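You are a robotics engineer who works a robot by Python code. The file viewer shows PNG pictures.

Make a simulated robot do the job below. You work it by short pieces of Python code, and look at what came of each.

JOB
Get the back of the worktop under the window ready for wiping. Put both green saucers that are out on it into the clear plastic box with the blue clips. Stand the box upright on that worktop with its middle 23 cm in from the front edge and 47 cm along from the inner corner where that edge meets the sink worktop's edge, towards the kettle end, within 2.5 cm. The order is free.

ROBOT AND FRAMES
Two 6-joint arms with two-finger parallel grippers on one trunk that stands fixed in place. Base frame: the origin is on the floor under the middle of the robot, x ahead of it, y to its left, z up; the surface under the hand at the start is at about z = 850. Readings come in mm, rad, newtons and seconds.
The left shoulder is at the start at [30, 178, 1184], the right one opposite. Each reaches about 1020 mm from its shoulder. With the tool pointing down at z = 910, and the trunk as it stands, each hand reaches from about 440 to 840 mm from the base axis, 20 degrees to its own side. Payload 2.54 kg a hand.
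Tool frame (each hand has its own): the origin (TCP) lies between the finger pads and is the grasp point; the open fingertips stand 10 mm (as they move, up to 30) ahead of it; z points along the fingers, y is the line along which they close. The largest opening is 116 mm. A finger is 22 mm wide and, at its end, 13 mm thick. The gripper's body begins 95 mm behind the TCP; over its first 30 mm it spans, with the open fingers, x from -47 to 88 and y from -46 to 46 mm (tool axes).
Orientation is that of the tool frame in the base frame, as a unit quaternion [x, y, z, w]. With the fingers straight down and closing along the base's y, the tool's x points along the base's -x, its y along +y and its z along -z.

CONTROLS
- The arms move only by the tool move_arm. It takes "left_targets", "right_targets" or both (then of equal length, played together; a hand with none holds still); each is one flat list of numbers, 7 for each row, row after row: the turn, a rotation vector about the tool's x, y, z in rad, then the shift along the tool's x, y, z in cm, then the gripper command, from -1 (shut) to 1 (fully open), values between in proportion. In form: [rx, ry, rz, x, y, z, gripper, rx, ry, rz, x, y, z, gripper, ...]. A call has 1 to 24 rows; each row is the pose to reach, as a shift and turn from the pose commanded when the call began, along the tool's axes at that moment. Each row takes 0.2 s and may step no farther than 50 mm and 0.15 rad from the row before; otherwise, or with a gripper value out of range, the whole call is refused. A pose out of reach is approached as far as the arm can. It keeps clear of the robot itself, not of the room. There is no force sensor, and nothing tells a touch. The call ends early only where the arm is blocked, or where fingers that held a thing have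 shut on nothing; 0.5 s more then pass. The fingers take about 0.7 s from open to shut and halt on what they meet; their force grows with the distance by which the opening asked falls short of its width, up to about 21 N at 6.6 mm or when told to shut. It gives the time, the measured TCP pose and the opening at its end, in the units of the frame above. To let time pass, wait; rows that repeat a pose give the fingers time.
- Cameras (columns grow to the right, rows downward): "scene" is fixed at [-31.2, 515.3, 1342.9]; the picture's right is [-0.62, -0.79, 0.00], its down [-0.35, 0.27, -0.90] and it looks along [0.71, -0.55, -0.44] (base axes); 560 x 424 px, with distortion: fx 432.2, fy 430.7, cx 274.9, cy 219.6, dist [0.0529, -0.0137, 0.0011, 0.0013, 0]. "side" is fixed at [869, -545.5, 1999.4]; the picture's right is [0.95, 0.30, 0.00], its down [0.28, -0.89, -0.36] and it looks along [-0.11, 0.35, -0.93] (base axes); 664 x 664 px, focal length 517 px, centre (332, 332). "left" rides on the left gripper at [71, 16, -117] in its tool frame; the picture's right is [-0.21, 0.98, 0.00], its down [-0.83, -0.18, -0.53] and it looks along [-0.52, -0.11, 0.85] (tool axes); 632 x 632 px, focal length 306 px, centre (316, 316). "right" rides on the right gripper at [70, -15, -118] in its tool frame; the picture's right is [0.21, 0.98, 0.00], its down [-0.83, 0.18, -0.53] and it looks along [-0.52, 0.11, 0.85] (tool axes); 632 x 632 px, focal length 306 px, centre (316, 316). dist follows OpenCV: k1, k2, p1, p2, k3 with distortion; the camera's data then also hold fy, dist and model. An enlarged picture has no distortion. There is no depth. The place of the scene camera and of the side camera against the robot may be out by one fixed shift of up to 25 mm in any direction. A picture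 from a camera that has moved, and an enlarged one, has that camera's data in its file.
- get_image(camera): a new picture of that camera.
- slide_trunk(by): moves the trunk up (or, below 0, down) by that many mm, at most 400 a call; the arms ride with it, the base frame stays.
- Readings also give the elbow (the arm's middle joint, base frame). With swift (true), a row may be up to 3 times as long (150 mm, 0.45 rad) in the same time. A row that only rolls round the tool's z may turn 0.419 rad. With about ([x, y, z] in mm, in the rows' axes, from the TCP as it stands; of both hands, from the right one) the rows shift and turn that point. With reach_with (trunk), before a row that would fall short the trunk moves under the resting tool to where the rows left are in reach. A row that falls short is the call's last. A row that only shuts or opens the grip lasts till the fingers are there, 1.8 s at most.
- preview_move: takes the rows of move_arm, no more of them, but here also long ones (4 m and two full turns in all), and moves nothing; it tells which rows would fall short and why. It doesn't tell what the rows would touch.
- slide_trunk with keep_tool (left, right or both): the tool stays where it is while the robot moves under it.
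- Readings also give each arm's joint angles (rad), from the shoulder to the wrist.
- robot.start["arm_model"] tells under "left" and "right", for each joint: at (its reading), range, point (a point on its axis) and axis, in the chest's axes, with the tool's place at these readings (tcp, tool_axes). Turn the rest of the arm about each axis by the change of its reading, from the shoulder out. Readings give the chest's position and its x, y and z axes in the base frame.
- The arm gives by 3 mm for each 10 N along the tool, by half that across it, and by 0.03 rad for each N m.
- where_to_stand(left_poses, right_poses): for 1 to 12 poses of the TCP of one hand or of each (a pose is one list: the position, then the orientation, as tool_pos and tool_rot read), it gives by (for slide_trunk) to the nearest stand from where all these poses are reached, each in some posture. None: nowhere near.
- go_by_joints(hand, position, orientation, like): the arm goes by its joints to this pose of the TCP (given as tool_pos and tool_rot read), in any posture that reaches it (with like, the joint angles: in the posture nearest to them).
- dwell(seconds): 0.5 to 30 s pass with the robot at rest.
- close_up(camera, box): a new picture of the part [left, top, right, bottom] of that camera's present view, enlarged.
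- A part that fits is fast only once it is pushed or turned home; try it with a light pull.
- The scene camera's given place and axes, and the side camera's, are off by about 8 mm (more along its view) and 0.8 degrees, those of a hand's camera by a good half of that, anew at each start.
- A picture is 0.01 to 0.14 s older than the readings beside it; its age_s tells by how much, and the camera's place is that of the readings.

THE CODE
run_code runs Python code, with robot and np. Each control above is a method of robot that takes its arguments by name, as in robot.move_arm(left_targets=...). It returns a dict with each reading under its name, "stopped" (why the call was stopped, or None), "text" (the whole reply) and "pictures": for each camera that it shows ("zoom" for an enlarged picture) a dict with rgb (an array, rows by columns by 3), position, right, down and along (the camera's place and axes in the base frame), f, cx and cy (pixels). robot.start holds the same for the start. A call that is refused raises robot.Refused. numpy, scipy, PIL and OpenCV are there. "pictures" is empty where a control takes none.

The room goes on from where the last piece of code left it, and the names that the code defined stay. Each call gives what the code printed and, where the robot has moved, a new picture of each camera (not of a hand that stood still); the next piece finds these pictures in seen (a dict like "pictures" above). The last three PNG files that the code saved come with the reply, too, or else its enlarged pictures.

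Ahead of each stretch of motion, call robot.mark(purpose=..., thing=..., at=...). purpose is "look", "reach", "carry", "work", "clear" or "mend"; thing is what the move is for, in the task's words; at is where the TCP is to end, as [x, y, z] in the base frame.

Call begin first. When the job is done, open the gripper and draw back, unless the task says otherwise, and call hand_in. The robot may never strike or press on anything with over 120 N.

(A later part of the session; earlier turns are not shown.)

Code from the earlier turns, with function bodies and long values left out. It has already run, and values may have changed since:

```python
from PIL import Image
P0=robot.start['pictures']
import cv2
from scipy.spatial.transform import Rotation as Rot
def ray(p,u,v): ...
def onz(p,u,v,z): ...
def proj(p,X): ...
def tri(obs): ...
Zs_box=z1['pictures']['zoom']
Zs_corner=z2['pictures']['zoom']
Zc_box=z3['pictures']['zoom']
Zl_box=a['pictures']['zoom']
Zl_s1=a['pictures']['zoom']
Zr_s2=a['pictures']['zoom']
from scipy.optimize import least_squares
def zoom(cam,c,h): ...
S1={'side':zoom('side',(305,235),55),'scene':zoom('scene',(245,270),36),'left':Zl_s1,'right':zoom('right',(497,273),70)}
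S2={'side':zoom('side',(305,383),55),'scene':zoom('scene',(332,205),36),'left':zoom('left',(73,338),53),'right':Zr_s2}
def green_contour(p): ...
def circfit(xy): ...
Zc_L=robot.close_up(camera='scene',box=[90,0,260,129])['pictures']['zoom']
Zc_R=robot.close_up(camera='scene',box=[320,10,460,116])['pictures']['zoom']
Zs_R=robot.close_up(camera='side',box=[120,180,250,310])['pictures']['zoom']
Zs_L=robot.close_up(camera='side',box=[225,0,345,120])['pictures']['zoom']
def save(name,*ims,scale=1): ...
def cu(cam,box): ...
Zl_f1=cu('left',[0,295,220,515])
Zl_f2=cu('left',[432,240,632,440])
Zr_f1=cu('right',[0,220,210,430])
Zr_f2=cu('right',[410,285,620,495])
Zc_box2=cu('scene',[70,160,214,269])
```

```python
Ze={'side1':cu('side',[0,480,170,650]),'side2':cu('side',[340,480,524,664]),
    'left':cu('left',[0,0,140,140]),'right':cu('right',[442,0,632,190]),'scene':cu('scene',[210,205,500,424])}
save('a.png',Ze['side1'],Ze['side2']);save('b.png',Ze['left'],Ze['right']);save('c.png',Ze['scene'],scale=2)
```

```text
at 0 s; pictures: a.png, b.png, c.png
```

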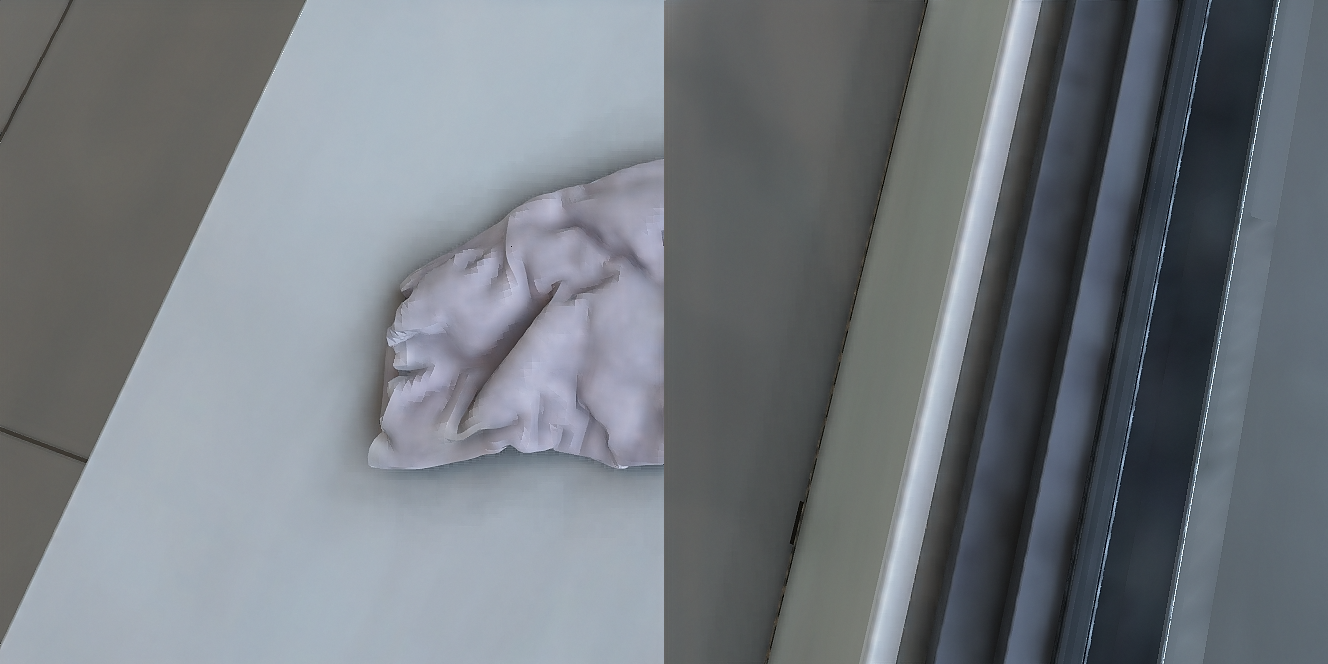

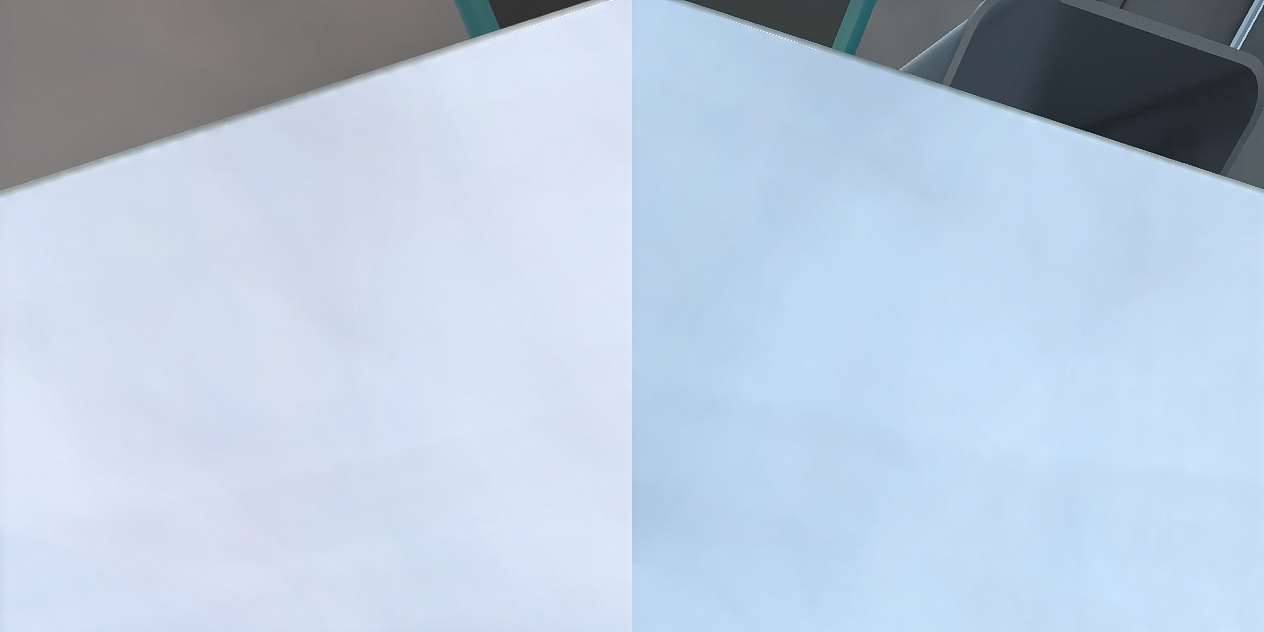

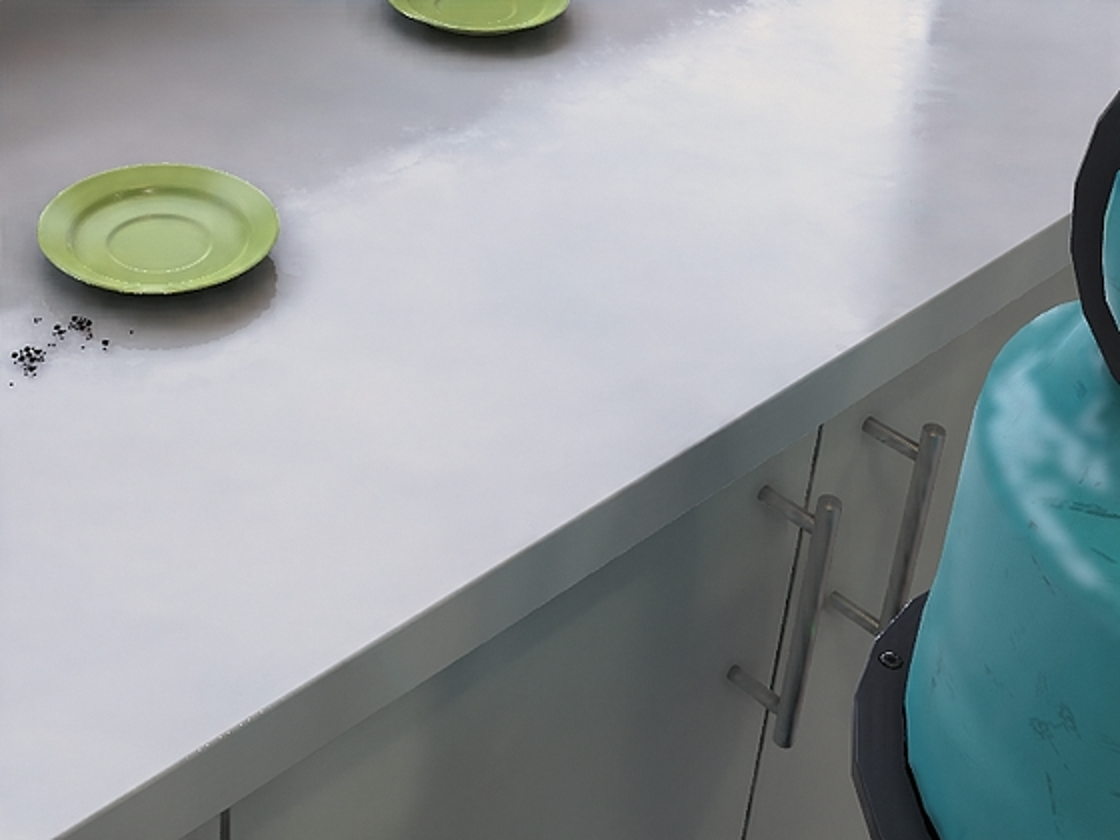

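```python
CAMS=['scene','side','left','right']
CAL={c:np.zeros(6) for c in CAMS}
def cor(p,c,cal=None):
    k=(cal or CAL)[c]
    R=np.c_[p['right'],p['down'],p['along']]
    R2=R@Rot.from_rotvec(k[3:]/1000).as_matrix()
    q=dict(p);q['position']=np.array(p['position'])+R@k[:3]
    q['right'],q['down'],q['along']=R2.T
    return q
def toolpose(r,h): return np.array(r[h+'_tool_pos'],float),Rot.from_quat(r[h+'_tool_rot']).as_matrix()
T0={h:toolpose(robot.start,h) for h in('left','right')}
FO=[] # cam,pic,uv,hand,sx,sy,j
def fo(c,p,h,sx,sy,l,s=1,T=T0):
    for j,uv in enumerate(l):
        if uv: FO.append((c,p,np.array(uv)/s+.5/s,T[h],sx,sy,j))
fo('left',Zl_f1,'left',1,-1,[(378,159),(260,297),(80,511)]);fo('left',Zl_f2,'left',1,1,[(287,128),(459,253)])
fo('right',Zr_f1,'right',1,-1,[(395,156),(263,259)]);fo('right',Zr_f2,'right',1,1,[(245,161),(353,288),(510,475)])
fo('scene',Zc_L,'left',1,1,[(285,649),(264,524),(245,395)],2);fo('scene',Zc_L,'left',1,-1,[(889,576),(886,465),(883,348)],2)
fo('scene',Zc_R,'right',1,1,[(369,660),(377,554),(386,443)],2);fo('scene',Zc_R,'right',1,-1,[(742,600),(756,502),(771,401)],2)
fo('side',Zs_R,'right',-1,-1,[(384,603),(365,573),(346,541)]);fo('side',Zs_R,'right',-1,1,[(540,256),(528,215),(515,173)])
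fo('side',Zs_L,'left',-1,-1,[(341,551),(335,496),(330,437)]);fo('side',Zs_L,'left',-1,1,[(468,269)])
PT={'cA':[('left',Zl_s1,566,97),('scene',S1['scene'],87.3,409.8),('right',S1['right'],629,243),('side',S1['side'],305,122)],
'cB':[('left',Zl_s1,360,144),('scene',S1['scene'],268.7,331.2),('right',S1['right'],449,203),('side',S1['side'],254,250)],
'cC':[('left',Zl_s1,406,132),('scene',S1['scene'],229.3,346.2),('right',S1['right'],495,211),('side',S1['side'],263,217)],
'label':[('side',Zs_box,355,494),('left',Zl_box,251,274)],
'farclip+':[('scene',Zc_box2,108,195),('left',Zl_box,472,350)],
'farclip-':[('scene',Zc_box2,339.5,135.5),('left',Zl_box,224,383)],
'nearh+':[('scene',Zc_box2,200,248.5),('left',Zl_box,447,159),('side',Zs_box,203,170)],
'nearh-':[('scene',Zc_box2,463.5,176),('left',Zl_box,136,209),('side',Zs_box,122,436)]}
FE=[('side',Ze['side1'],304,0),('side',Ze['side1'],0,643),('side',Zs_corner,139,662),('side',Zs_L,217,478),('left',Ze['left'],0,191),('left',Ze['left'],500,30),('right',Ze['right'],268,70),('right',Ze['right'],631,188),('scene',Ze['scene'],26,419),('scene',Ze['scene'],534,106.5)]
BE=[('side',Ze['side2'],262,0),('side',Ze['side2'],104,663),('side',Zs_box,429,663),('left',Zl_box,0,374),('left',Zl_box,590,291),('left',Zl_f1,10,446),('right',Zr_f1,365,522),('right',Zr_f1,630,557),('scene',Zc_box2,10,278),('scene',Zc_box2,550,131.5),('scene',Zc_box,559,76)]
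SC=[(i,k,S[k],green_contour(S[k])[::60]) for i,S in enumerate((S1,S2)) for k in ('side','left','right') if (i,k)!=(0,'right')]
names=list(PT)
def unpack(x):
    cal={c:x[6*i:6*i+6] for i,c in enumerate(CAMS)}
    return cal,x[24:29],x[29:33],x[33:39],x[39:].reshape(-1,3)
def res(x):
    cal,F,W,SS,PP=unpack(x);r=[]
    for c in CAMS:
        r+=list(cal[c][:3]/(15 if c in('scene','side') else 4))+list(cal[c][3:]/(12 if c in('scene','side') else 7))
    for c,p,uv,(t,R),sx,sy,j in FO:
        X=t+R@np.array([sx*F[0],sy*F[1],F[2+j]]);o,d=ray(cor(p,c,cal),*uv)
        r+=list(np.cross(X-o,d)/(0.8 if c in('scene','side') else 0.25))
    for n,X in zip(names,PP):
        for c,p,u,v in PT[n]:
            o,d=ray(cor(p,c,cal),u+.5,v+.5);r+=list(np.cross(X-o,d)/(0.6 if n[0]=='c' else 1.2))
        if n[0]=='c': r.append((X[2]-W[0]-0.8)/0.6)
    for L,x0 in((FE,W[1]),(BE,W[2])):
        for c,p,u,v in L:
            X=onz(cor(p,c,cal),u+.5,v+.5,W[0]);r.append((X[0]-x0-W[3]/1000*X[1])/1.3)
    for i,c,p,cs in SC:
        q=cor(p,c,cal)
        for u,v in cs:
            X=onz(q,u+.5,v+.5,SS[4]);r.append((np.hypot(*(X[:2]-SS[2*i:2*i+2]))-SS[5])/1.5)
    r.append((W[0]-850)/5)
    return np.array(r)
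x0=np.r_[np.zeros(24),12,68,-18,-40,-62,850,312,950,0,594,91,711,-261,870,65,np.ravel([tri([o[1:] for o in PT[n]])[0] for n in names])]
sol=least_squares(res,x0,loss='soft_l1')
CAL,F,W,SS,PP=unpack(sol.x)
sd=np.sqrt(np.diag(np.linalg.inv(sol.jac.T@sol.jac)))
print(CAL);print('F',F,'W',W,'SS',SS);print(dict(zip(names,PP)));print('sd',sd[:39]);print(np.abs(sol.fun).max(),np.std(sol.fun))
print('corner',onz(cor(Zs_L,'side'),217,478,W[0]),onz(cor(Zs_corner,'side'),0,212,W[0]))
```

```text
{'scene': array([ 0.3,  2.7, -8.9,  0.7, -3.6, -2.7]), 'side': array([-4.7,  5.6,  1. ,  3.5,  5.1,  7.4]), 'left': array([ 0. , -1.6,  8. ,  0.9, -0.9, -8.8]), 'right': array([-0.7,  1.5, -2.8, -5.7,  3. ,  4.5])}
F [ 11.3  71.2 -19.4 -43.8 -68.1] W [ 852.1  317.2 1001.3    1.1] SS [ 597.6   92.4  714.5 -260.1  869.3   64.9]
{'cA': array([544.9, 215.5, 852.8]), 'cB': array([544.9, 146.4, 852.8]), 'cC': array([544. , 162.5, 853.9]), 'label': array([939.1, 142.5, 855.1]), 'farclip+': array([990.7, 272.3, 895.9]), 'farclip-': array([987.4, 115.1, 897.7]), 'nearh+': array([806.9, 273.9, 931.2]), 'nearh-': array([807.8, 111.3, 929.3])}
sd [1.8 3.1 2.3 1.5 1.9 1.2 4.5 2.8 3.8 2.5 4.3 1.8 0.4 1.8 2.9 1.8 1.4 1.2
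 0.4 1.8 2.9 1.9 1.9 1.2 1.  0.2 3.3 3.2 3.2 3.3 1.3 2.1 1.4 1.1 0.6 1.2
 0.8 3.3 0.2]
14.812650174790114 1.1414922751952774
corner [316.8 563.6 852.1] [ 17.  564.1 852.1]
at 0 s; pictures: none, as the robot has not moved
```

```python
for n in names:
    print(n,tri([(cor(p,c),u+.5,v+.5) for c,p,u,v in PT[n]])[0],np.array(tri([(cor(p,c),u+.5,v+.5) for c,p,u,v in PT[n]])[1]))
for c,p,uv,(t,R),sx,sy,j in FO:
    X=t+R@np.array([sx*F[0],sy*F[1],F[2+j]]);print(c,j,proj(cor(p,c),X)[0]-uv,end='; ')
print()
for L in (FE,BE):
    for c,p,u,v in L: print(c,onz(cor(p,c),u+.5,v+.5,W[0]),end='; ')
    print()
# pad tip corners
def ontool(p,c,T,u,v,ax,val):
    o,d=ray(cor(p,c),u,v);t,R=T;o=R.T@(o-t);d=R.T@d
    return o+d*(val-o[ax])/d[ax]
print(ontool(Zl_f1,'left',T0['left'],541,46,1,-58),ontool(Zl_f1,'left',T0['left'],594,153,1,-58))
print(ontool(Zr_f2,'right',T0['right'],91,55,1,58),ontool(Zr_f2,'right',T0['right'],37,161,1,58))
print(ontool(Zc_L,'scene',T0['left'],798/2,689/2,1,-58),ontool(Zc_L,'scene',T0['left'],850/2,704/2,1,-58))
print(ontool(Zc_R,'scene',T0['right'],626/2,703/2,1,-58),ontool(Zc_R,'scene',T0['right'],697/2,714/2,1,-58))
print(ontool(Zs_L,'side',T0['left'],401,343,1,58),ontool(Zs_L,'side',T0['left'],458,353,1,58))
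```

```text
cA [544.9 215.6 852.7] [0.1 0.1 0.1 0.2]
cB [544.9 146.4 852.8] [0.2 0.1 0.1 0.1]
cC [544.  162.4 854.3] [0.1 0.2 0.2 0.2]
label [939.1 142.5 855.1] [0.1 0.1]
farclip+ [990.7 272.3 895.9] [0.1 0.1]
farclip- [987.4 115.1 897.7] [0.2 0.2]
nearh+ [806.9 273.9 931.2] [0.5 0.5 0.1]
nearh- [811.2 106.5 923.8] [5.  4.  8.2]
left 0 [-2.9 -1.3]; left 1 [0.3 0.5]; left 2 [4.  1.1]; left 0 [ 1.5 -1.4]; left 1 [-2.8  1.9]; right 0 [-2.3 -0.7]; right 1 [1.8 1.7]; right 0 [ 2.9 -1.2]; right 1 [-0.4 -0.7]; right 2 [-2.9  0.5]; scene 0 [-1.4  0.1]; scene 1 [ 0.1 -1. ]; scene 2 [ 0.4 -2.3]; scene 0 [ 0.6 -0.1]; scene 1 [-0.7 -1. ]; scene 2 [-2.  -0.4]; scene 0 [-1.   1.7]; scene 1 [-0.1  0.4]; scene 2 [0.3 0.4]; scene 0 [0.2 1.2]; scene 1 [-0.1  0.4]; scene 2 [-0.7  0.2]; side 0 [0.1 1.9]; side 1 [ 0.8 -0.4]; side 2 [ 0.5 -2.2]; side 0 [ 0.8 -1. ]; side 1 [-0.6  0.8]; side 2 [-1.6  1.8]; side 0 [0.2 1. ]; side 1 [ 0.6 -0.4]; side 2 [-0.2 -0.2]; side 0 [-0.2 -1.2]; 
side [ 316.3 -603.7  852.1]; side [ 316.3 -923.1  852.1]; side [320.1 148.7 852.1]; side [317.2 563.4 852.1]; left [317.  -93.7 852.1]; left [317.1  51.2 852.1]; right [317.1  -3.8 852.1]; right [317.2 134.2 852.1]; scene [317.1 332.4 852.1]; scene [ 317.5 -334.4  852.1]; 
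side [1000.3 -392.8  852.1]; side [1001.5 -745.1  852.1]; side [1001.9   52.8  852.1]; left [1000.7  -51.2  852.1]; left [1002.3  355.4  852.1]; left [ 999.2 -675.7  852.1]; right [1002.5 -494.8  852.1]; right [1000.8 -316.3  852.1]; scene [1002.1  337.7  852.1]; scene [1001.4  -57.   852.1]; scene [ 981.6 -375.9  852.1]; 
[ 10.2 -58.    6.7] [-11.3 -58.    6.2]
[10.3 58.   6.3] [-11.4  58.    6.5]
[-11.  -58.    7.8] [ 12.4 -58.    7.5]
[-11.1 -58.    7.6] [ 11.3 -58.    7.1]
[11.8 58.   7.7] [-10.6  58.    6.3]
at 0 s; pictures: none, as the robot has not moved
```

```python
PT.pop('nearh-');names=list(PT);BE=BE[:-1];FE.pop(2)
_res=res
def res2(x): return np.r_[_res(x),(x[29]-850)/0.3]
x0=np.r_[sol.x[:39],np.ravel([tri([o[1:] for o in PT[n]])[0] for n in names])]
sol=least_squares(res2,x0);CAL,F,W,SS,PP=unpack(sol.x)
print(CAL);print('F',F,'W',W,'SS',SS)
print('corner',onz(cor(Zs_L,'side'),217,478,W[0]),onz(cor(Zs_corner,'side'),0,212,W[0]))
def rrect(cx,cy,yaw,a,b,r,z,n=12):
    pts=[]
    for k,(sx,sy) in enumerate([(1,1),(-1,1),(-1,-1),(1,-1)]):
        for t in np.linspace(0,np.pi/2,n)+k*np.pi/2: pts.append([sx*(a-r)+r*np.cos(t),sy*(b-r)+r*np.sin(t)])
    pts=np.array(pts);c,s=np.cos(yaw),np.sin(yaw)
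    return np.c_[cx+c*pts[:,0]-s*pts[:,1],cy+s*pts[:,0]+c*pts[:,1],np.full(len(pts),z)]
def sdrr(X,cx,cy,yaw,a,b,r):
    c,s=np.cos(yaw),np.sin(yaw);x=X[0]-cx;y=X[1]-cy
    q=np.abs([c*x+s*y,-s*x+c*y])-np.array([a-r,b-r])
    return np.linalg.norm(np.maximum(q,0))+min(q.max(),0)-r
# inner edge of the rim
RI=[('side',Zs_box,[(280,120),(380,143),(480,168),(514,215),(482,350),(447,495),(400,537),(290,509),(180,482),(143,440),(185,295),(228,150)]),
('left',Zl_box,[(110,250),(300,220),(480,193),(531,225),(538,300),(543,370),(505,398),(340,419),(170,440),(130,420),(98,345),(71,280)]),
('scene',Zc_box2,[(200,105),(300,80),(450,89),(490,116),(450,150),(350,175.5),(200,214),(100,208),(65,173)])]
def rb(x): return [sdrr(onz(cor(p,c),u+.5,v+.5,x[6]),*x[:6]) for c,p,l in RI for u,v in l]
sb=least_squares(rb,[900,193,0,80,115,20,945]);B=sb.x;print('rim in',B,np.degrees(B[2]),sb.fun)
BO=[('side',Zs_box,[(350,268),(439,320),(410,445),(380,560),(260,560),(165,505),(198,385),(232,265)]),('left',Zl_box,[(300,132),(475,180),(340,283),(150,245),(200,304),(460,265)])]
def rb2(x): return [sdrr(onz(cor(p,c),u+.5,v+.5,x[6]),*x[:6]) for c,p,l in BO for u,v in l]+[(x[5]-15)/10]
sb2=least_squares(rb2,[900,193,0,70,100,15,852]);print('foot ring',sb2.x,np.degrees(sb2.x[2]))
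def draw(p,c,curves,s=1,col=(255,0,0)):
    im=cv2.resize(np.ascontiguousarray(p['rgb']),None,fx=s,fy=s,interpolation=cv2.INTER_CUBIC)
    for C in curves:
        uv=proj(cor(p,c),C)*s-.5
        cv2.polylines(im,[np.round(uv*16).astype(np.int32)],True,col,1,cv2.LINE_AA,4)
    return im
cur=[rrect(*B),rrect(B[0],B[1],B[2],B[3]+8,B[4]+8,B[5]+8,B[6]-8),rrect(B[0],B[1],B[2],B[3]-6,B[4]-6,B[5],855)]
save('a.png',draw(Zs_box,'side',cur),cv2.resize(draw(Zl_box,'left',cur),(664,664)));save('b.png',draw(Zc_box2,'scene',cur,2))
```

```text
{'scene': array([ 0.5,  3.7, -8.7, -0.4, -3.7, -2.7]), 'side': array([-4. ,  6.3,  2.8,  3.4,  4.4,  7.6]), 'left': array([-0. , -2.7,  9.4,  1.2, -0.5, -9. ]), 'right': array([-0.6,  0.4, -1.4, -5.2,  2.8,  4.6])}
F [ 11.5  71.2 -17.6 -42.  -66.3] W [ 850.   316.7 1001.2    0.8] SS [ 597.4   92.4  714.4 -260.2  867.2   64.9]
corner [316.6 563.6 850. ] [ 16.6 564.2 850. ]
rim in [898.1 189.   -0.   80.3 120.3  30.8 943.4] -0.06145756793178893 [ 0.   0.2  0.9  0.5  0.7  1.1  2.  -0.2  1.6  1.3 -0.4  0.3 -0.9 -0.7
 -0.3 -0.  -0.5 -0.5 -2.5 -3.9 -2.7 -0.8 -1.5  0.6  1.2  4.5  0.6 -1.3
  2.1  0.3 -2.  -0.3  0.8]
foot ring [898.8 189.1   0.   62.9 103.   22.6 850.5] 0.5493496664811305
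at 0 s; pictures: a.png, b.png
```

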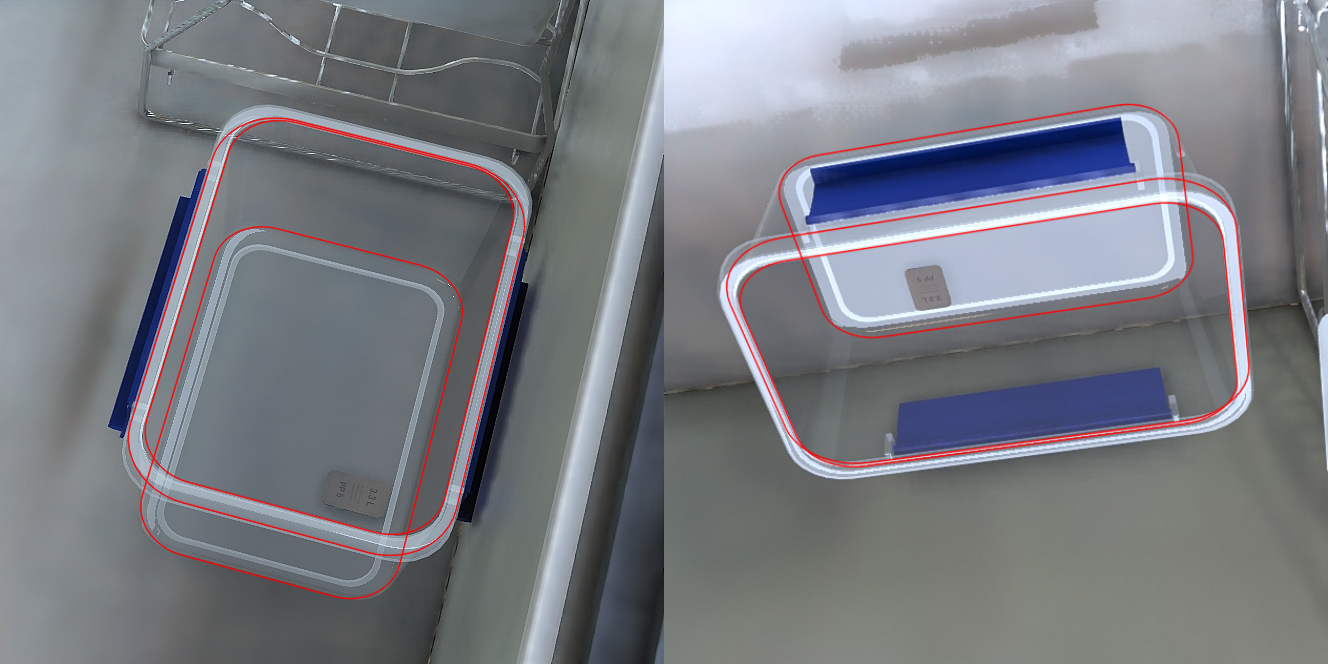

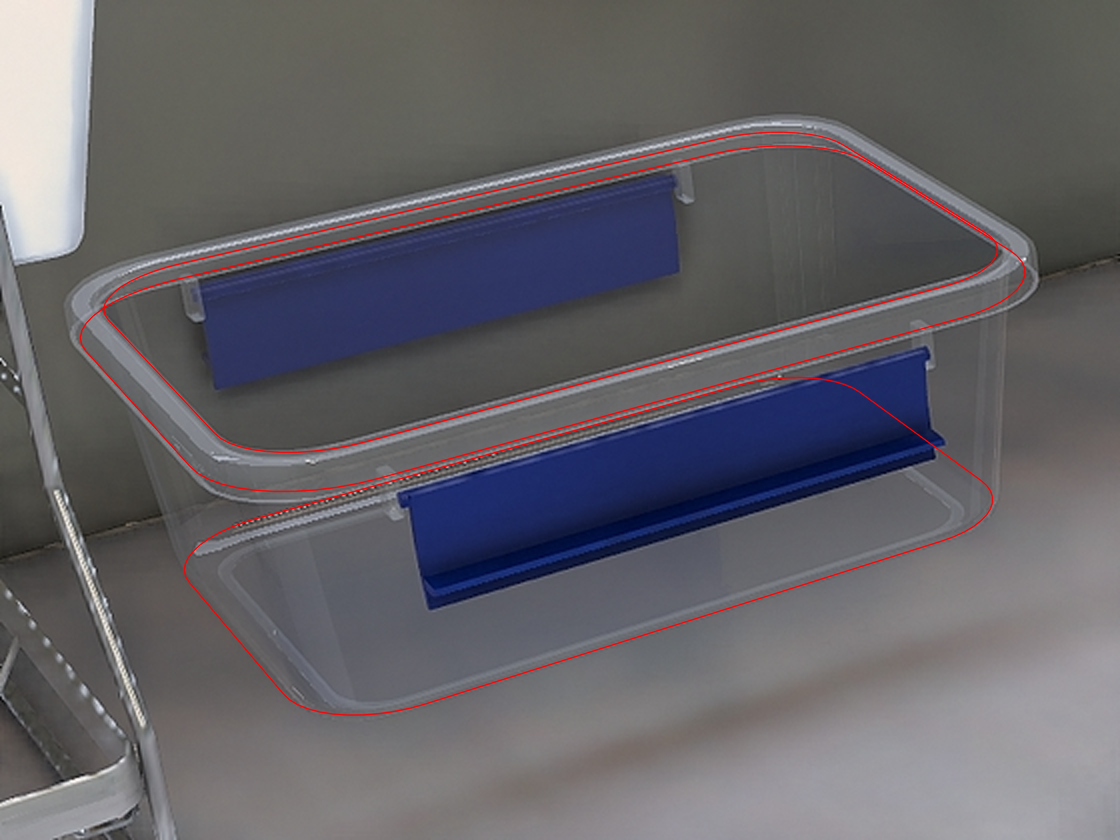

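```python
def circ(c,r,z,n=90):
    t=np.linspace(0,2*np.pi,n);return np.c_[c[0]+r*np.cos(t),c[1]+r*np.sin(t),np.full(n,z)]
C1=SS[:2];C2=SS[2:4]
def ringfit(obs):
    f=lambda x:[np.hypot(*(onz(cor(p,c),u,v,x[1])[:2]-C))-x[0] for c,p,C,l in obs for u,v in l]
    s=least_squares(f,[40,860]);return s.x,np.std(s.fun)
print('outer',ringfit([('scene',S1['scene'],C1,[(310,77),(127,184),(492,170),(310,273)])]))
print('flange inner',ringfit([('scene',S1['scene'],C1,[(310,113),(174,192),(446,180),(310,259.5)])]))
print('flange inner',ringfit([('left',S2['left'],C2,[(290,189),(499,355),(163,260),(370,438)])]))
print('well',ringfit([('scene',S1['scene'],C1,[(312,153),(232,198),(392,195),(312,240)])]))
o,d=ray(cor(S2['scene'],'scene'),282,(1363-840)/2)
for z in (850,852,855,858): X=o+d*(z-o[2])/d[2];print('underside silhouette',z,np.hypot(*(X[:2]-C2)))
for v in (529,546):
    o,d=ray(cor(S1['scene'],'scene'),310,v/2)
    print([ (z,round(np.hypot(*((o+d*(z-o[2])/d[2])[:2]-C1)),1)) for z in (865,866,867,868,869,870)])
print('reflection',[(z,round(np.hypot(*(onz(cor(S1['scene'],'scene'),320,717/2,z)[:2]-C1)),1)) for z in (830,832,834)])
# fingertip outline on the side face
for uv in [(700,65),(722,59),(745,50),(790,50),(815,57),(835,88),(860,107)]:
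    print(ontool(Zl_f2,'left',T0['left'],uv[0]-632,uv[1],0,10))
def tilt(az,el):
    # fingers point along azimuth az (deg from +x), el deg below horizontal; tool +y is the upper finger
    a,e=np.radians([az,el]);h=np.array([np.cos(a),np.sin(a),0]);k=np.array([0,0,1.])
    z=h*np.cos(e)-k*np.sin(e);y=h*np.sin(e)+k*np.cos(e)
    return np.c_[np.cross(y,z),y,z]
def fwd(t):
    t=np.radians(t);z=np.array([np.sin(t),0,-np.cos(t)]);y=np.array([0,1.,0]);return np.c_[np.cross(y,z),y,z]
def pq(p,R): return [float(v) for v in list(p)+list(Rot.from_matrix(R).as_quat())]
CMD={h:[T0[h][0].copy(),T0[h][1].copy(),1.0] for h in T0}
def rows(h,poses):
    t,R,_=CMD[h];out=[]
    for p,Q,g in poses: out+=list(Rot.from_matrix(R.T@Q).as_rotvec())+list(R.T@(np.array(p)-t)/10)+[g]
    return [float(v) for v in out]
for t in (20,30,40): print(t,robot.preview_move(left_targets=rows('left',[([860,65,1020],fwd(t),0),([898,65,925],fwd(t),0),([870,65,1000],fwd(t),0),([547,-30,925],fwd(t),0)]))['text'])
print(robot.preview_move(right_targets=rows('right',[([597,10,880],tilt(90,45),0),([560,-220,1000],tilt(90,45),0),([547,60,920],tilt(90,50),0),([714,-340,880],tilt(90,45),0)]))['text'])
```

```text
outer (array([ 65.1, 867.6]), np.float64(0.5332611780693228))
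flange inner (array([ 48.6, 861.7]), np.float64(0.421113903666078))
flange inner (array([ 49.2, 862.5]), np.float64(0.33503666944674143))
well (array([ 28.7, 856.4]), np.float64(0.1308098629724974))
underside silhouette 850 33.479505527682065
underside silhouette 852 37.740263507441846
underside silhouette 855 44.131907919834624
underside silhouette 858 50.523955837792485
[(865, np.float64(56.6)), (866, np.float64(58.1)), (867, np.float64(59.6)), (868, np.float64(61.1)), (869, np.float64(62.6)), (870, np.float64(64.1))]
[(865, np.float64(61.7)), (866, np.float64(63.2)), (867, np.float64(64.6)), (868, np.float64(66.1)), (869, np.float64(67.6)), (870, np.float64(69.0))]
reflection [(830, np.float64(61.6)), (832, np.float64(64.4)), (834, np.float64(67.1))]
[10.  58.7  9.4]
[10.  61.7  9.9]
[10.  65.2 11.3]
[10.  69.8  8.8]
[10.  71.3  5.6]
[10.  69.6 -3.2]
[10.  69.7 -8.7]
20 left hand would fall short: row 2 (row 2: joint 2 at its end (1 is at the shoulder); short by 34.0 mm and 0.0 rad; another posture of the arm reaches the last pose; with reach_with the robot looks for a place from which the rows are in reach)
30 every row is in reach
40 left hand would fall short: row 4 (row 4: joint 3 at its end (1 is at the shoulder); short by 12.0 mm and 0.0 rad; the last pose is in reach with the trunk moved by -50.0 mm; with reach_with the robot looks for a place from which the rows are in reach)
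right hand would fall short: row 4 (row 4: joint 2 at its end (1 is at the shoulder); short by 34.0 mm and 0.017 rad; the last pose is in reach with the trunk moved by -100.0 mm; with reach_with the robot looks for a place from which the rows are in reach)
at 0 s; pictures: scene, side
```

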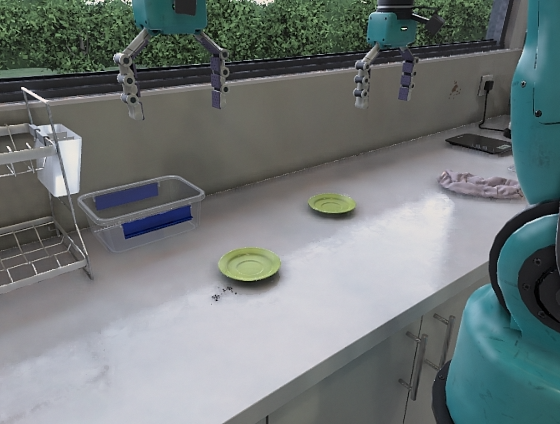

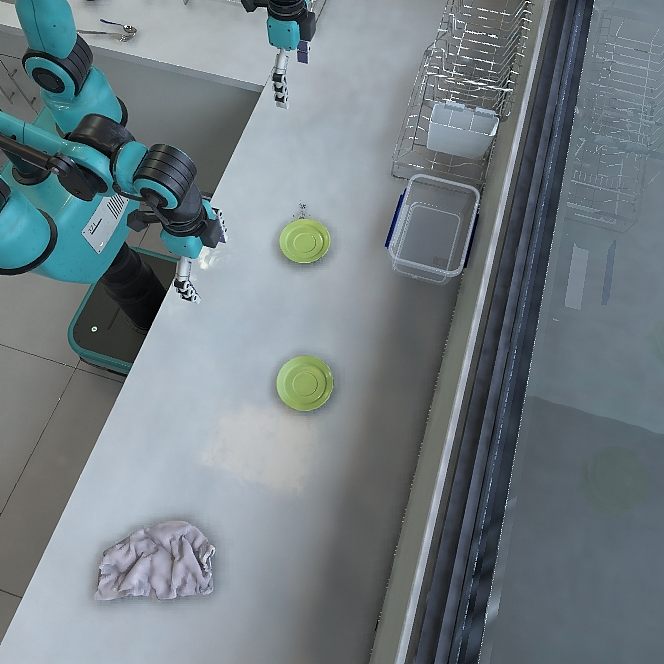

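```python
from scipy.interpolate import PchipInterpolator
from scipy.spatial.transform import Slerp
G=lambda mm: float(np.clip(mm/58.-1,-1,1))
def path(h,wps,n=None,v=38,w=0.115,ease=True):
    t,R,g=CMD[h]
    P=np.array([t]+[np.array(q[0],float) for q in wps]);V=np.array([np.zeros(3)]+[Rot.from_matrix(R.T@q[1]).as_rotvec() for q in wps]);gs=np.array([g]+[q[2] for q in wps])
    d=np.maximum(np.maximum(np.linalg.norm(np.diff(P,axis=0),axis=1)/v,np.linalg.norm(np.diff(V,axis=0),axis=1)/w),1e-3)
    s=np.r_[0,np.cumsum(d)]
    if n is None: n=int(np.ceil(s[-1]+(2 if ease else 0)))
    k=np.arange(n);wt=np.minimum(1,np.minimum(k+1,n-k)/3.) if ease else np.ones(n)
    u=np.cumsum(wt)/wt.sum()*s[-1]
    Y=PchipInterpolator(s,np.c_[P,V,gs])(np.minimum(u,s[-1]))
    return [(y[:3],R@Rot.from_rotvec(y[3:6]).as_matrix(),float(np.clip(y[6],-1,1))) for y in Y]
LAST=[robot.start]
def go(**k):
    r=robot.move_arm(**{h+'_targets':rows(h,p) for h,p in k.items()})
    for h,p in k.items():
        CMD[h]=[np.array(p[-1][0],float),p[-1][1],p[-1][2]]
        t,R=toolpose(r,h)
        print(h,'t',r['t'],'at',t,'err',t-CMD[h][0],'rot err mrad',Rot.from_matrix(R@CMD[h][1].T).as_rotvec()*1000,'gap',r[h+'_finger_gap'],'stopped',r['stopped'])
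    if r['stopped'] or 'short' in r['text']: print(r['text'])
    LAST[0]=r;return r
def pv(**k): return robot.preview_move(**{h+'_targets':rows(h,p) for h,p in k.items()})['text']
Rx=lambda d:Rot.from_euler('x',d,degrees=True).as_matrix()
RB=Rx(5)@fwd(31)
rimpt=np.array([898.5,189-125.3,941]);gB=rimpt+RB[:,2]*20
preB=gB-RB[:,2]*80
p=path('left',[(preB-RB[:,2]*70+[-30,10,0],RB,G(50)),(preB,RB,G(46))])
print(len(p),pv(left=p+[(gB,RB,G(46))]))
for c,uv in [('side',(430,147)),('side',(487,160))]: print([onz(cor(P0[c],c),*uv,z) for z in (1000,)])
print('holder',tri([(cor(P0['scene'],'scene'),80,137),(cor(P0['left'],'left'),432,521)]))
print('rack foot',onz(cor(Zs_box,'side'),143,118,850))
print(np.array([q[0] for q in p]))
```

```text
14 every row is in reach
[array([ 836.6,  353.5, 1000. ])]
[array([ 975.4,  355.8, 1000. ])]
holder (array([ 922.7,  302.6, 1114.7]), [np.float64(20.08470086595496), np.float64(20.084700865954815)])
rack foot [757.5 361.8 850. ]
[[ 551.4  231.3 1212.2]
 [ 569.3  211.2 1204.2]
 [ 596.1  183.  1190.7]
 [ 623.   157.4 1175.9]
 [ 650.   134.6 1159.7]
 [ 677.   114.6 1142.3]
 [ 704.1   97.7 1124. ]
 [ 731.2   83.9 1104.8]
 [ 758.4   73.4 1084.8]
 [ 785.6   66.4 1064.3]
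 [ 812.8   62.7 1042.9]
 [ 840.2   60.2 1018.4]
 [ 858.5   59.3 1001. ]
 [ 867.6   59.2  992.2]]
at 0 s; pictures: scene, side
```

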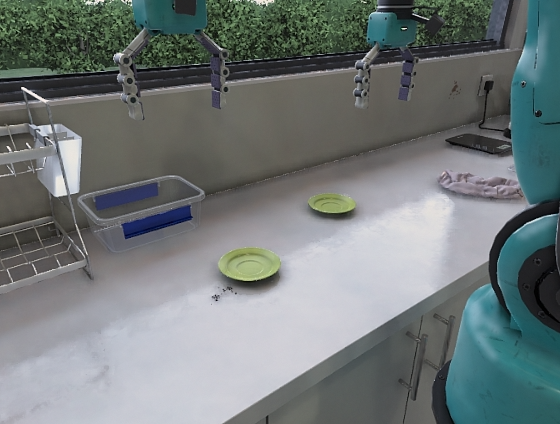

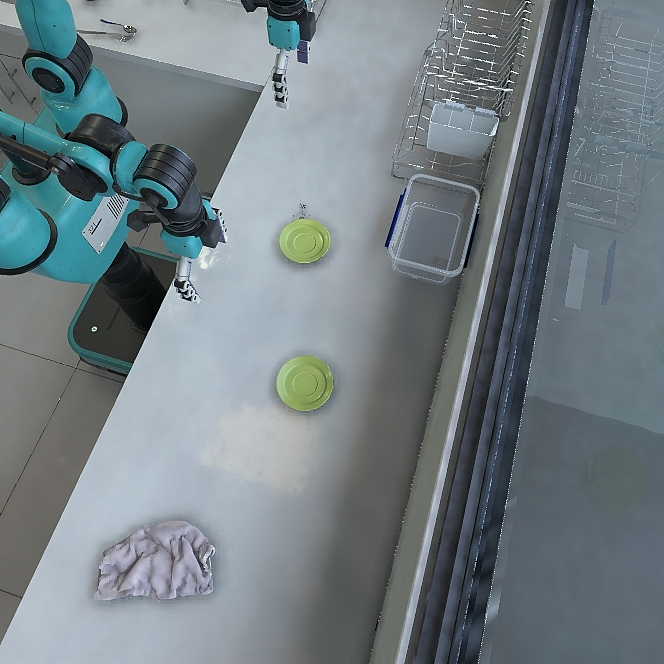

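```python
print('holder top',tri([(cor(P0['scene'],'scene'),81,137),(cor(P0['left'],'left'),428,462)]))
print('holder bottom',tri([(cor(P0['scene'],'scene'),78,192),(cor(P0['left'],'left'),424,395),(cor(P0['side'],'side'),427,147)]))
robot.mark(purpose='reach',thing='clear plastic box with the blue clips',at=[float(v) for v in gB])
r=go(left=p)
print(r['text'])
```

```text
holder top (array([ 822.2,  313.3, 1119.4]), [np.float64(2.492200459628008), np.float64(2.4922004596279193)])
holder bottom (array([ 830.2,  338.7, 1012.8]), [np.float64(0.5942911692669279), np.float64(1.2399162666268206), np.float64(0.7910112707065318)])
left t 4.1 at [867.1  60.4 995.2] err [-0.5  1.2  3. ] rot err mrad [-0.4  0.1  1.3] gap 47.3 stopped None
t: 4.1
left_tool_pos: [867.1, 60.4, 995.2]
left_tool_rot: [0.011, 0.963, 0.042, 0.267]
left_finger_gap: 47.3
left_joint angles: [-0.19, 1.127, 0.0, 1.972, -0.201, 1.054, 0.222]
left_elbow: [345.3, 119.5, 1336.1]
right_tool_pos: [522.8, -189.1, 1180.2]
right_tool_rot: [0.0, 1.0, 0.0, -0.001]
right_finger_gap: 115.9
right_joint angles: [0.023, 0.222, 0.0, 1.885, 0.0, 1.569, -0.023]
right_elbow: [106.8, -179.4, 1531.9]
left joints allow a turn about the tool's z of: [3.142, -2.793]
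trunk travel left (down, up): [-232.0, 308.0]
chest position: [5.1, -1.5, 1183.5]
chest axes: [[1.0, 0.0, -0.0035], [0.0, 1.0, 0.0004], [0.0035, -0.0004, 1.0]]
at 4 s; pictures: scene, left, side
```

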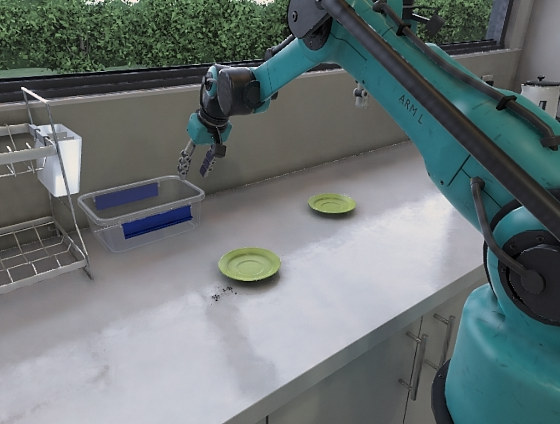

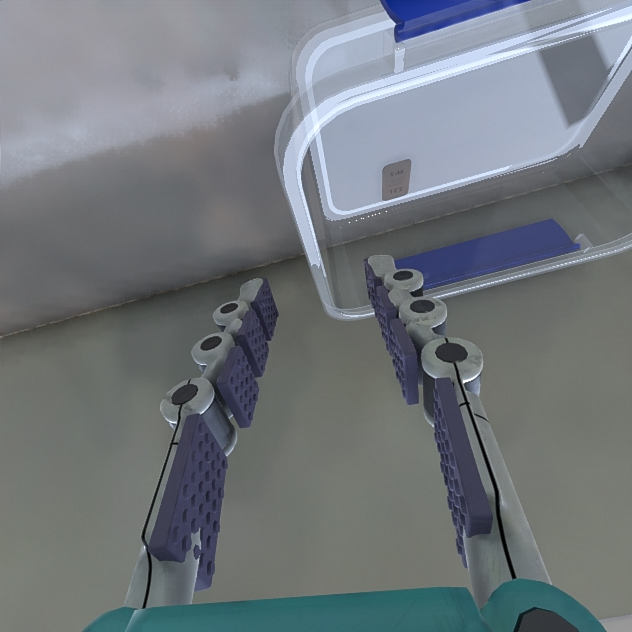

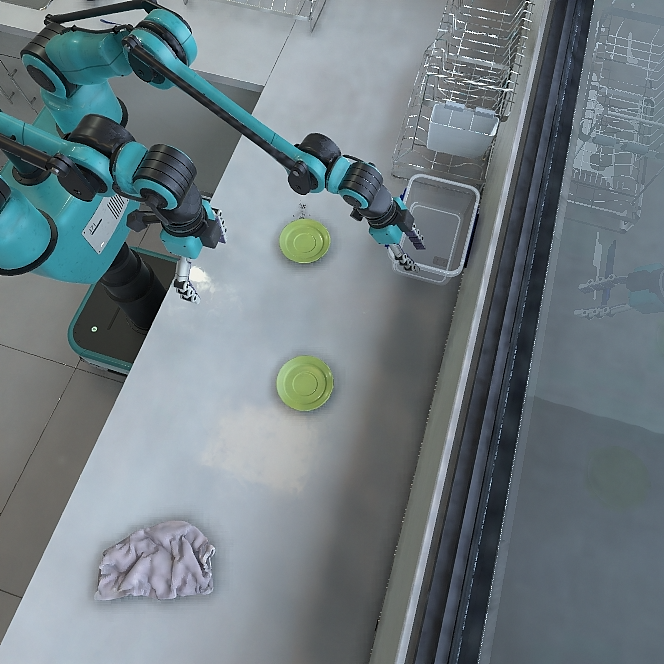

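```python
P1=dict(seen);T1={h:toolpose(r,h) for h in T0}
Zl_b2=cu('left',[250,10,570,330]);Zc_L1=cu('scene',[150,125,256,205]);Zs_L1=cu('side',[355,190,465,300])
save('a.png',draw(Zl_b2,'left',[rrect(898.3,189,0.004,81,121,25,946),rrect(898.3,189,0.004,90,130,34,935)],2));save('b.png',Zc_L1,scale=2);save('c.png',Zs_L1,scale=2)
```

```text
at 4 s; pictures: a.png, b.png, c.png
```

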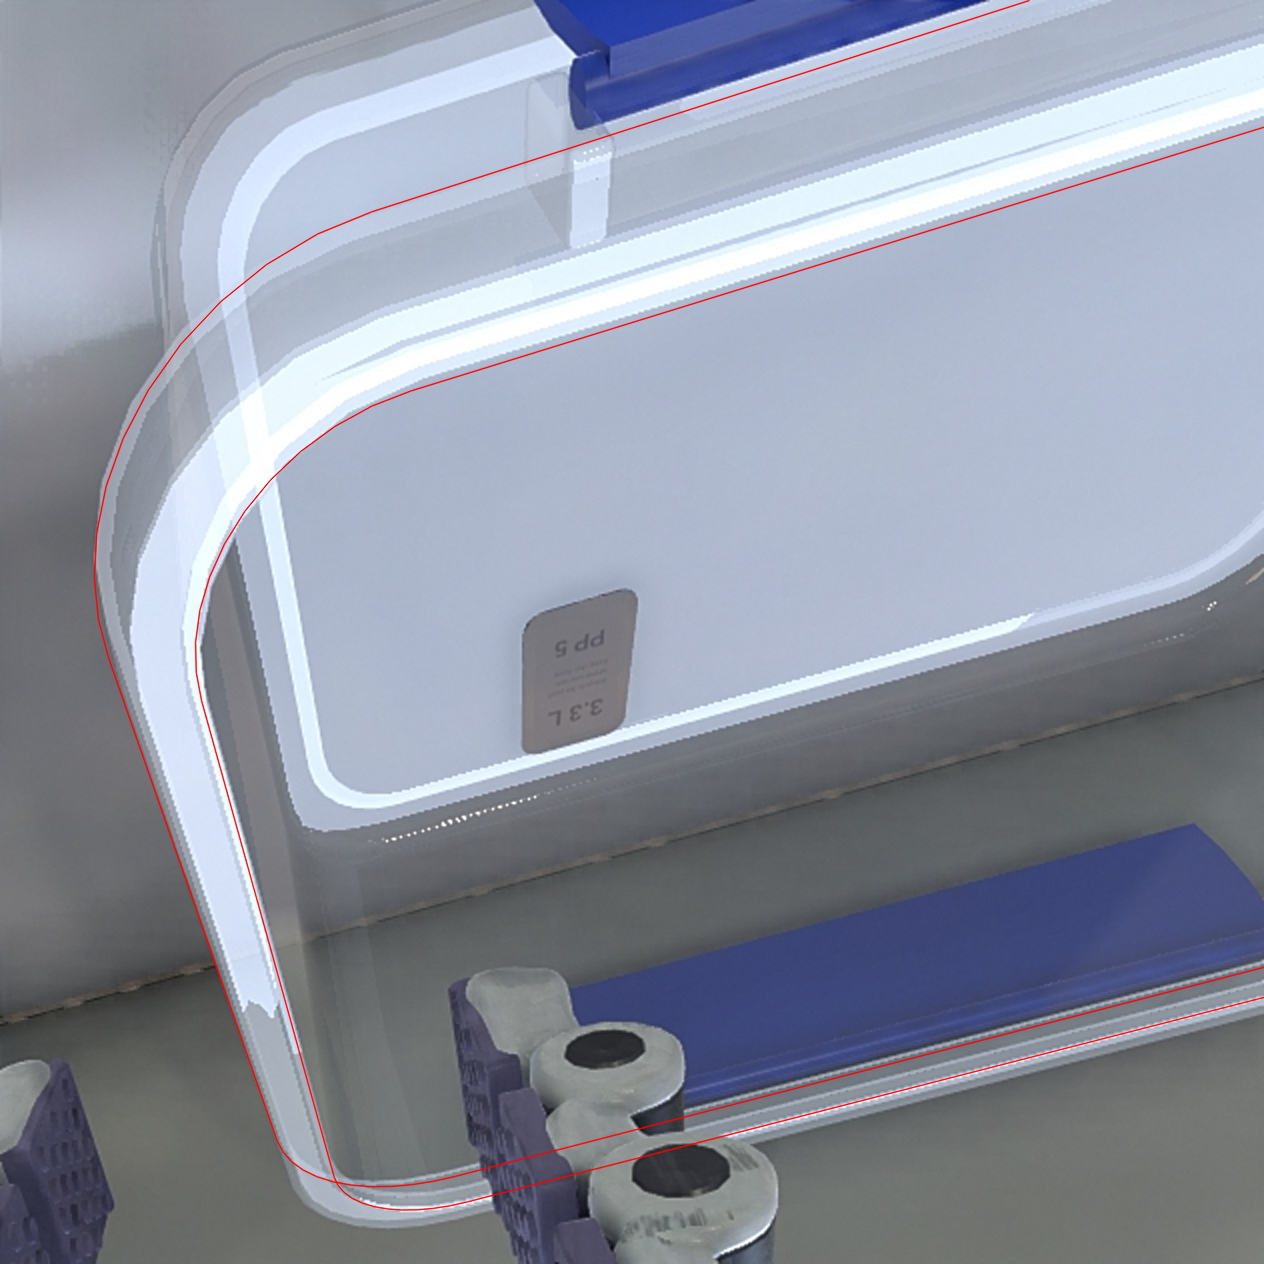

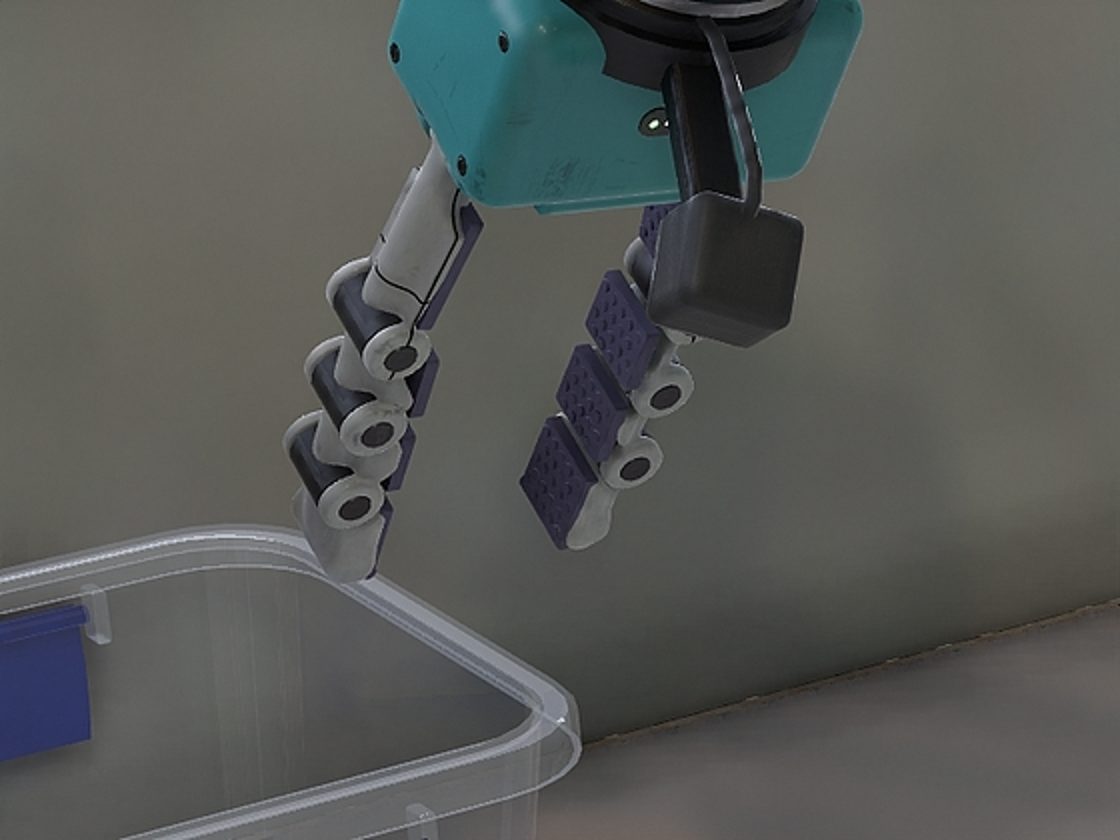

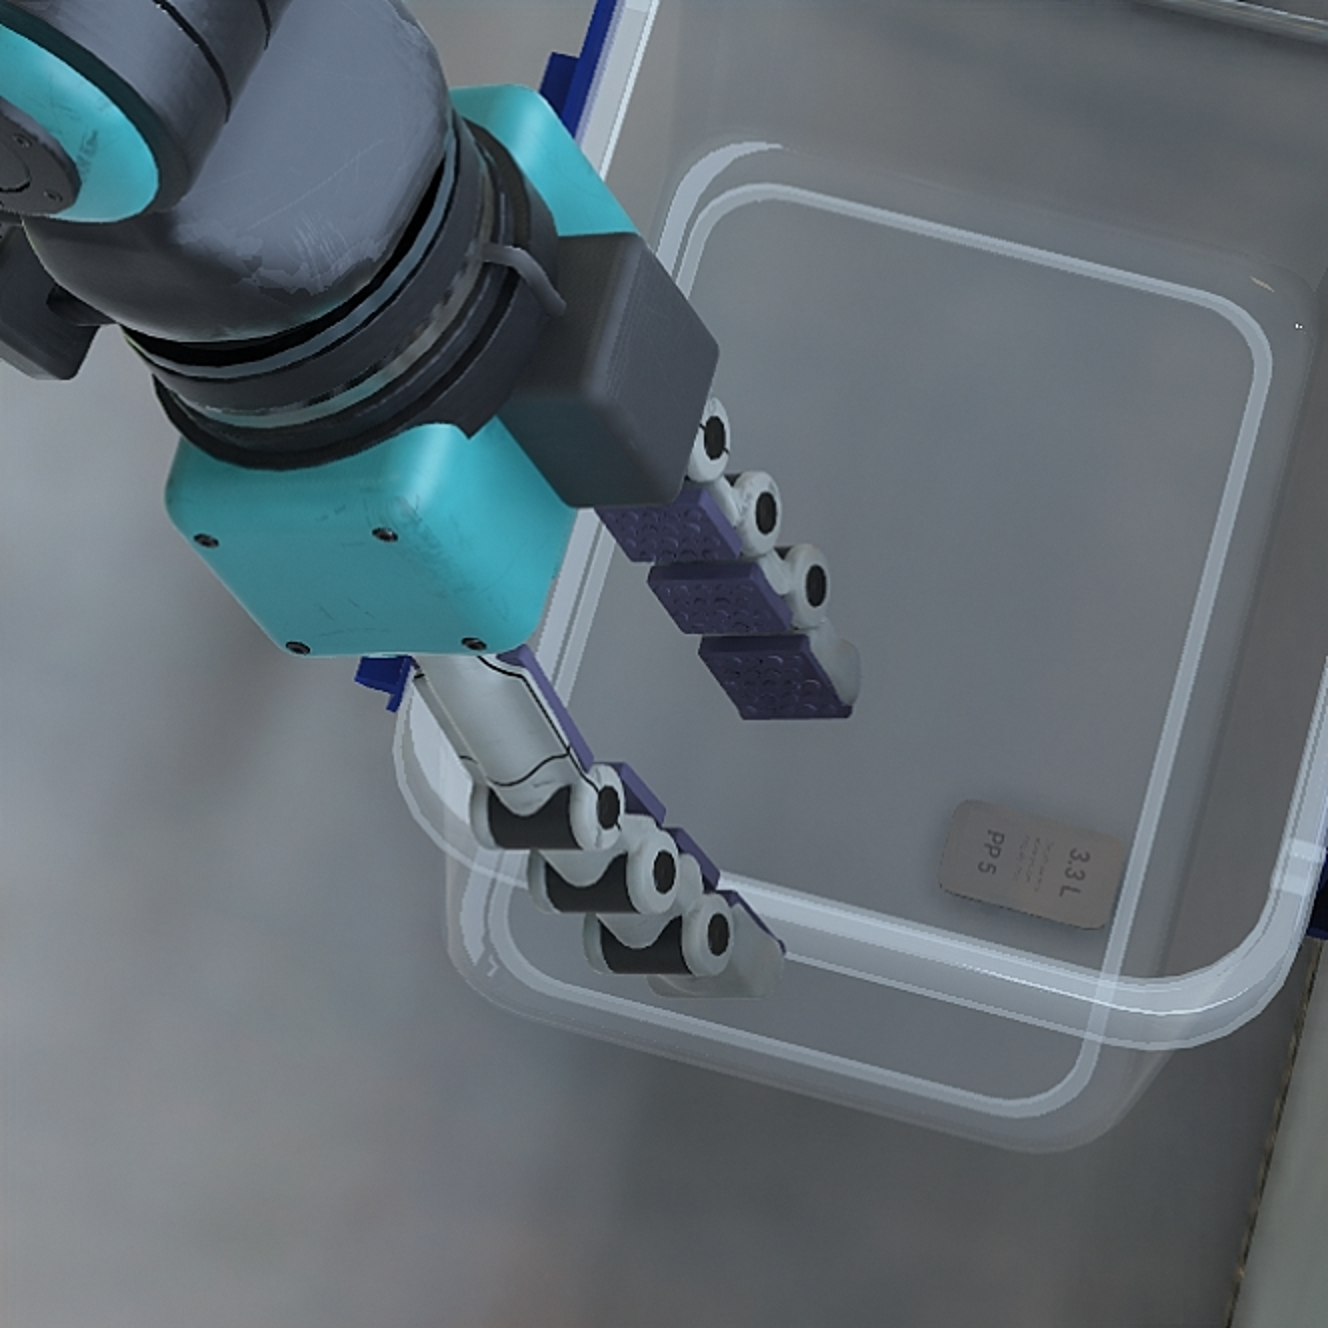

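```python
def intool(X,T): return T[1].T@(X-T[0])
for a,b in [((354,509),(816,584)),((377,434),(765,513)),((400,359),(714,438))]:
    X,e=tri([(cor(Zc_L1,'scene'),a[0]/2,a[1]/2),(cor(Zs_L1,'side'),b[0]/2,b[1]/2)]);print(intool(X,T1['left']),e[0])
print('base pivots',ontool(Zc_L,'scene',T0['left'],215,101,0,11.5),ontool(Zc_L,'scene',T0['left'],352.5,97,0,11.5))
print('J1 handcam',ontool(Zl_b2,'left',T1['left'],302,524.5,0,11.5))
print('label',tri([(cor(Zl_b2,'left'),289,337),(cor(Zl_box,'left'),251,274),(cor(Zs_box,'side'),355,494)]))
gBc=gB-np.array([0,0.7,2])
p=path('left',[(gBc,RB,G(36))],n=5)+[(gBc,RB,-1)]
r=go(left=p)
```

```text
[-2.  37.3 12. ] 7.918066686367733
[ -2.1  37.5 -12.5] 7.712793797556868
[ -2.   38.1 -36.7] 7.755123386595615
base pivots [ 11.5  29.7 -98.6] [ 11.5 -30.7 -98.4]
J1 handcam [11.5 37.   0.1]
label (array([938.6, 142.9, 853.3]), [np.float64(0.6587822475985685), np.float64(0.48046542948456616), np.float64(0.3108070944165985)])
left t 6.2 at [907.   63.6 925.3] err [-1.8 -0.9  3.4] rot err mrad [17.  -0.7  6. ] gap 9.4 stopped None
at 6 s; pictures: scene, left, side
```

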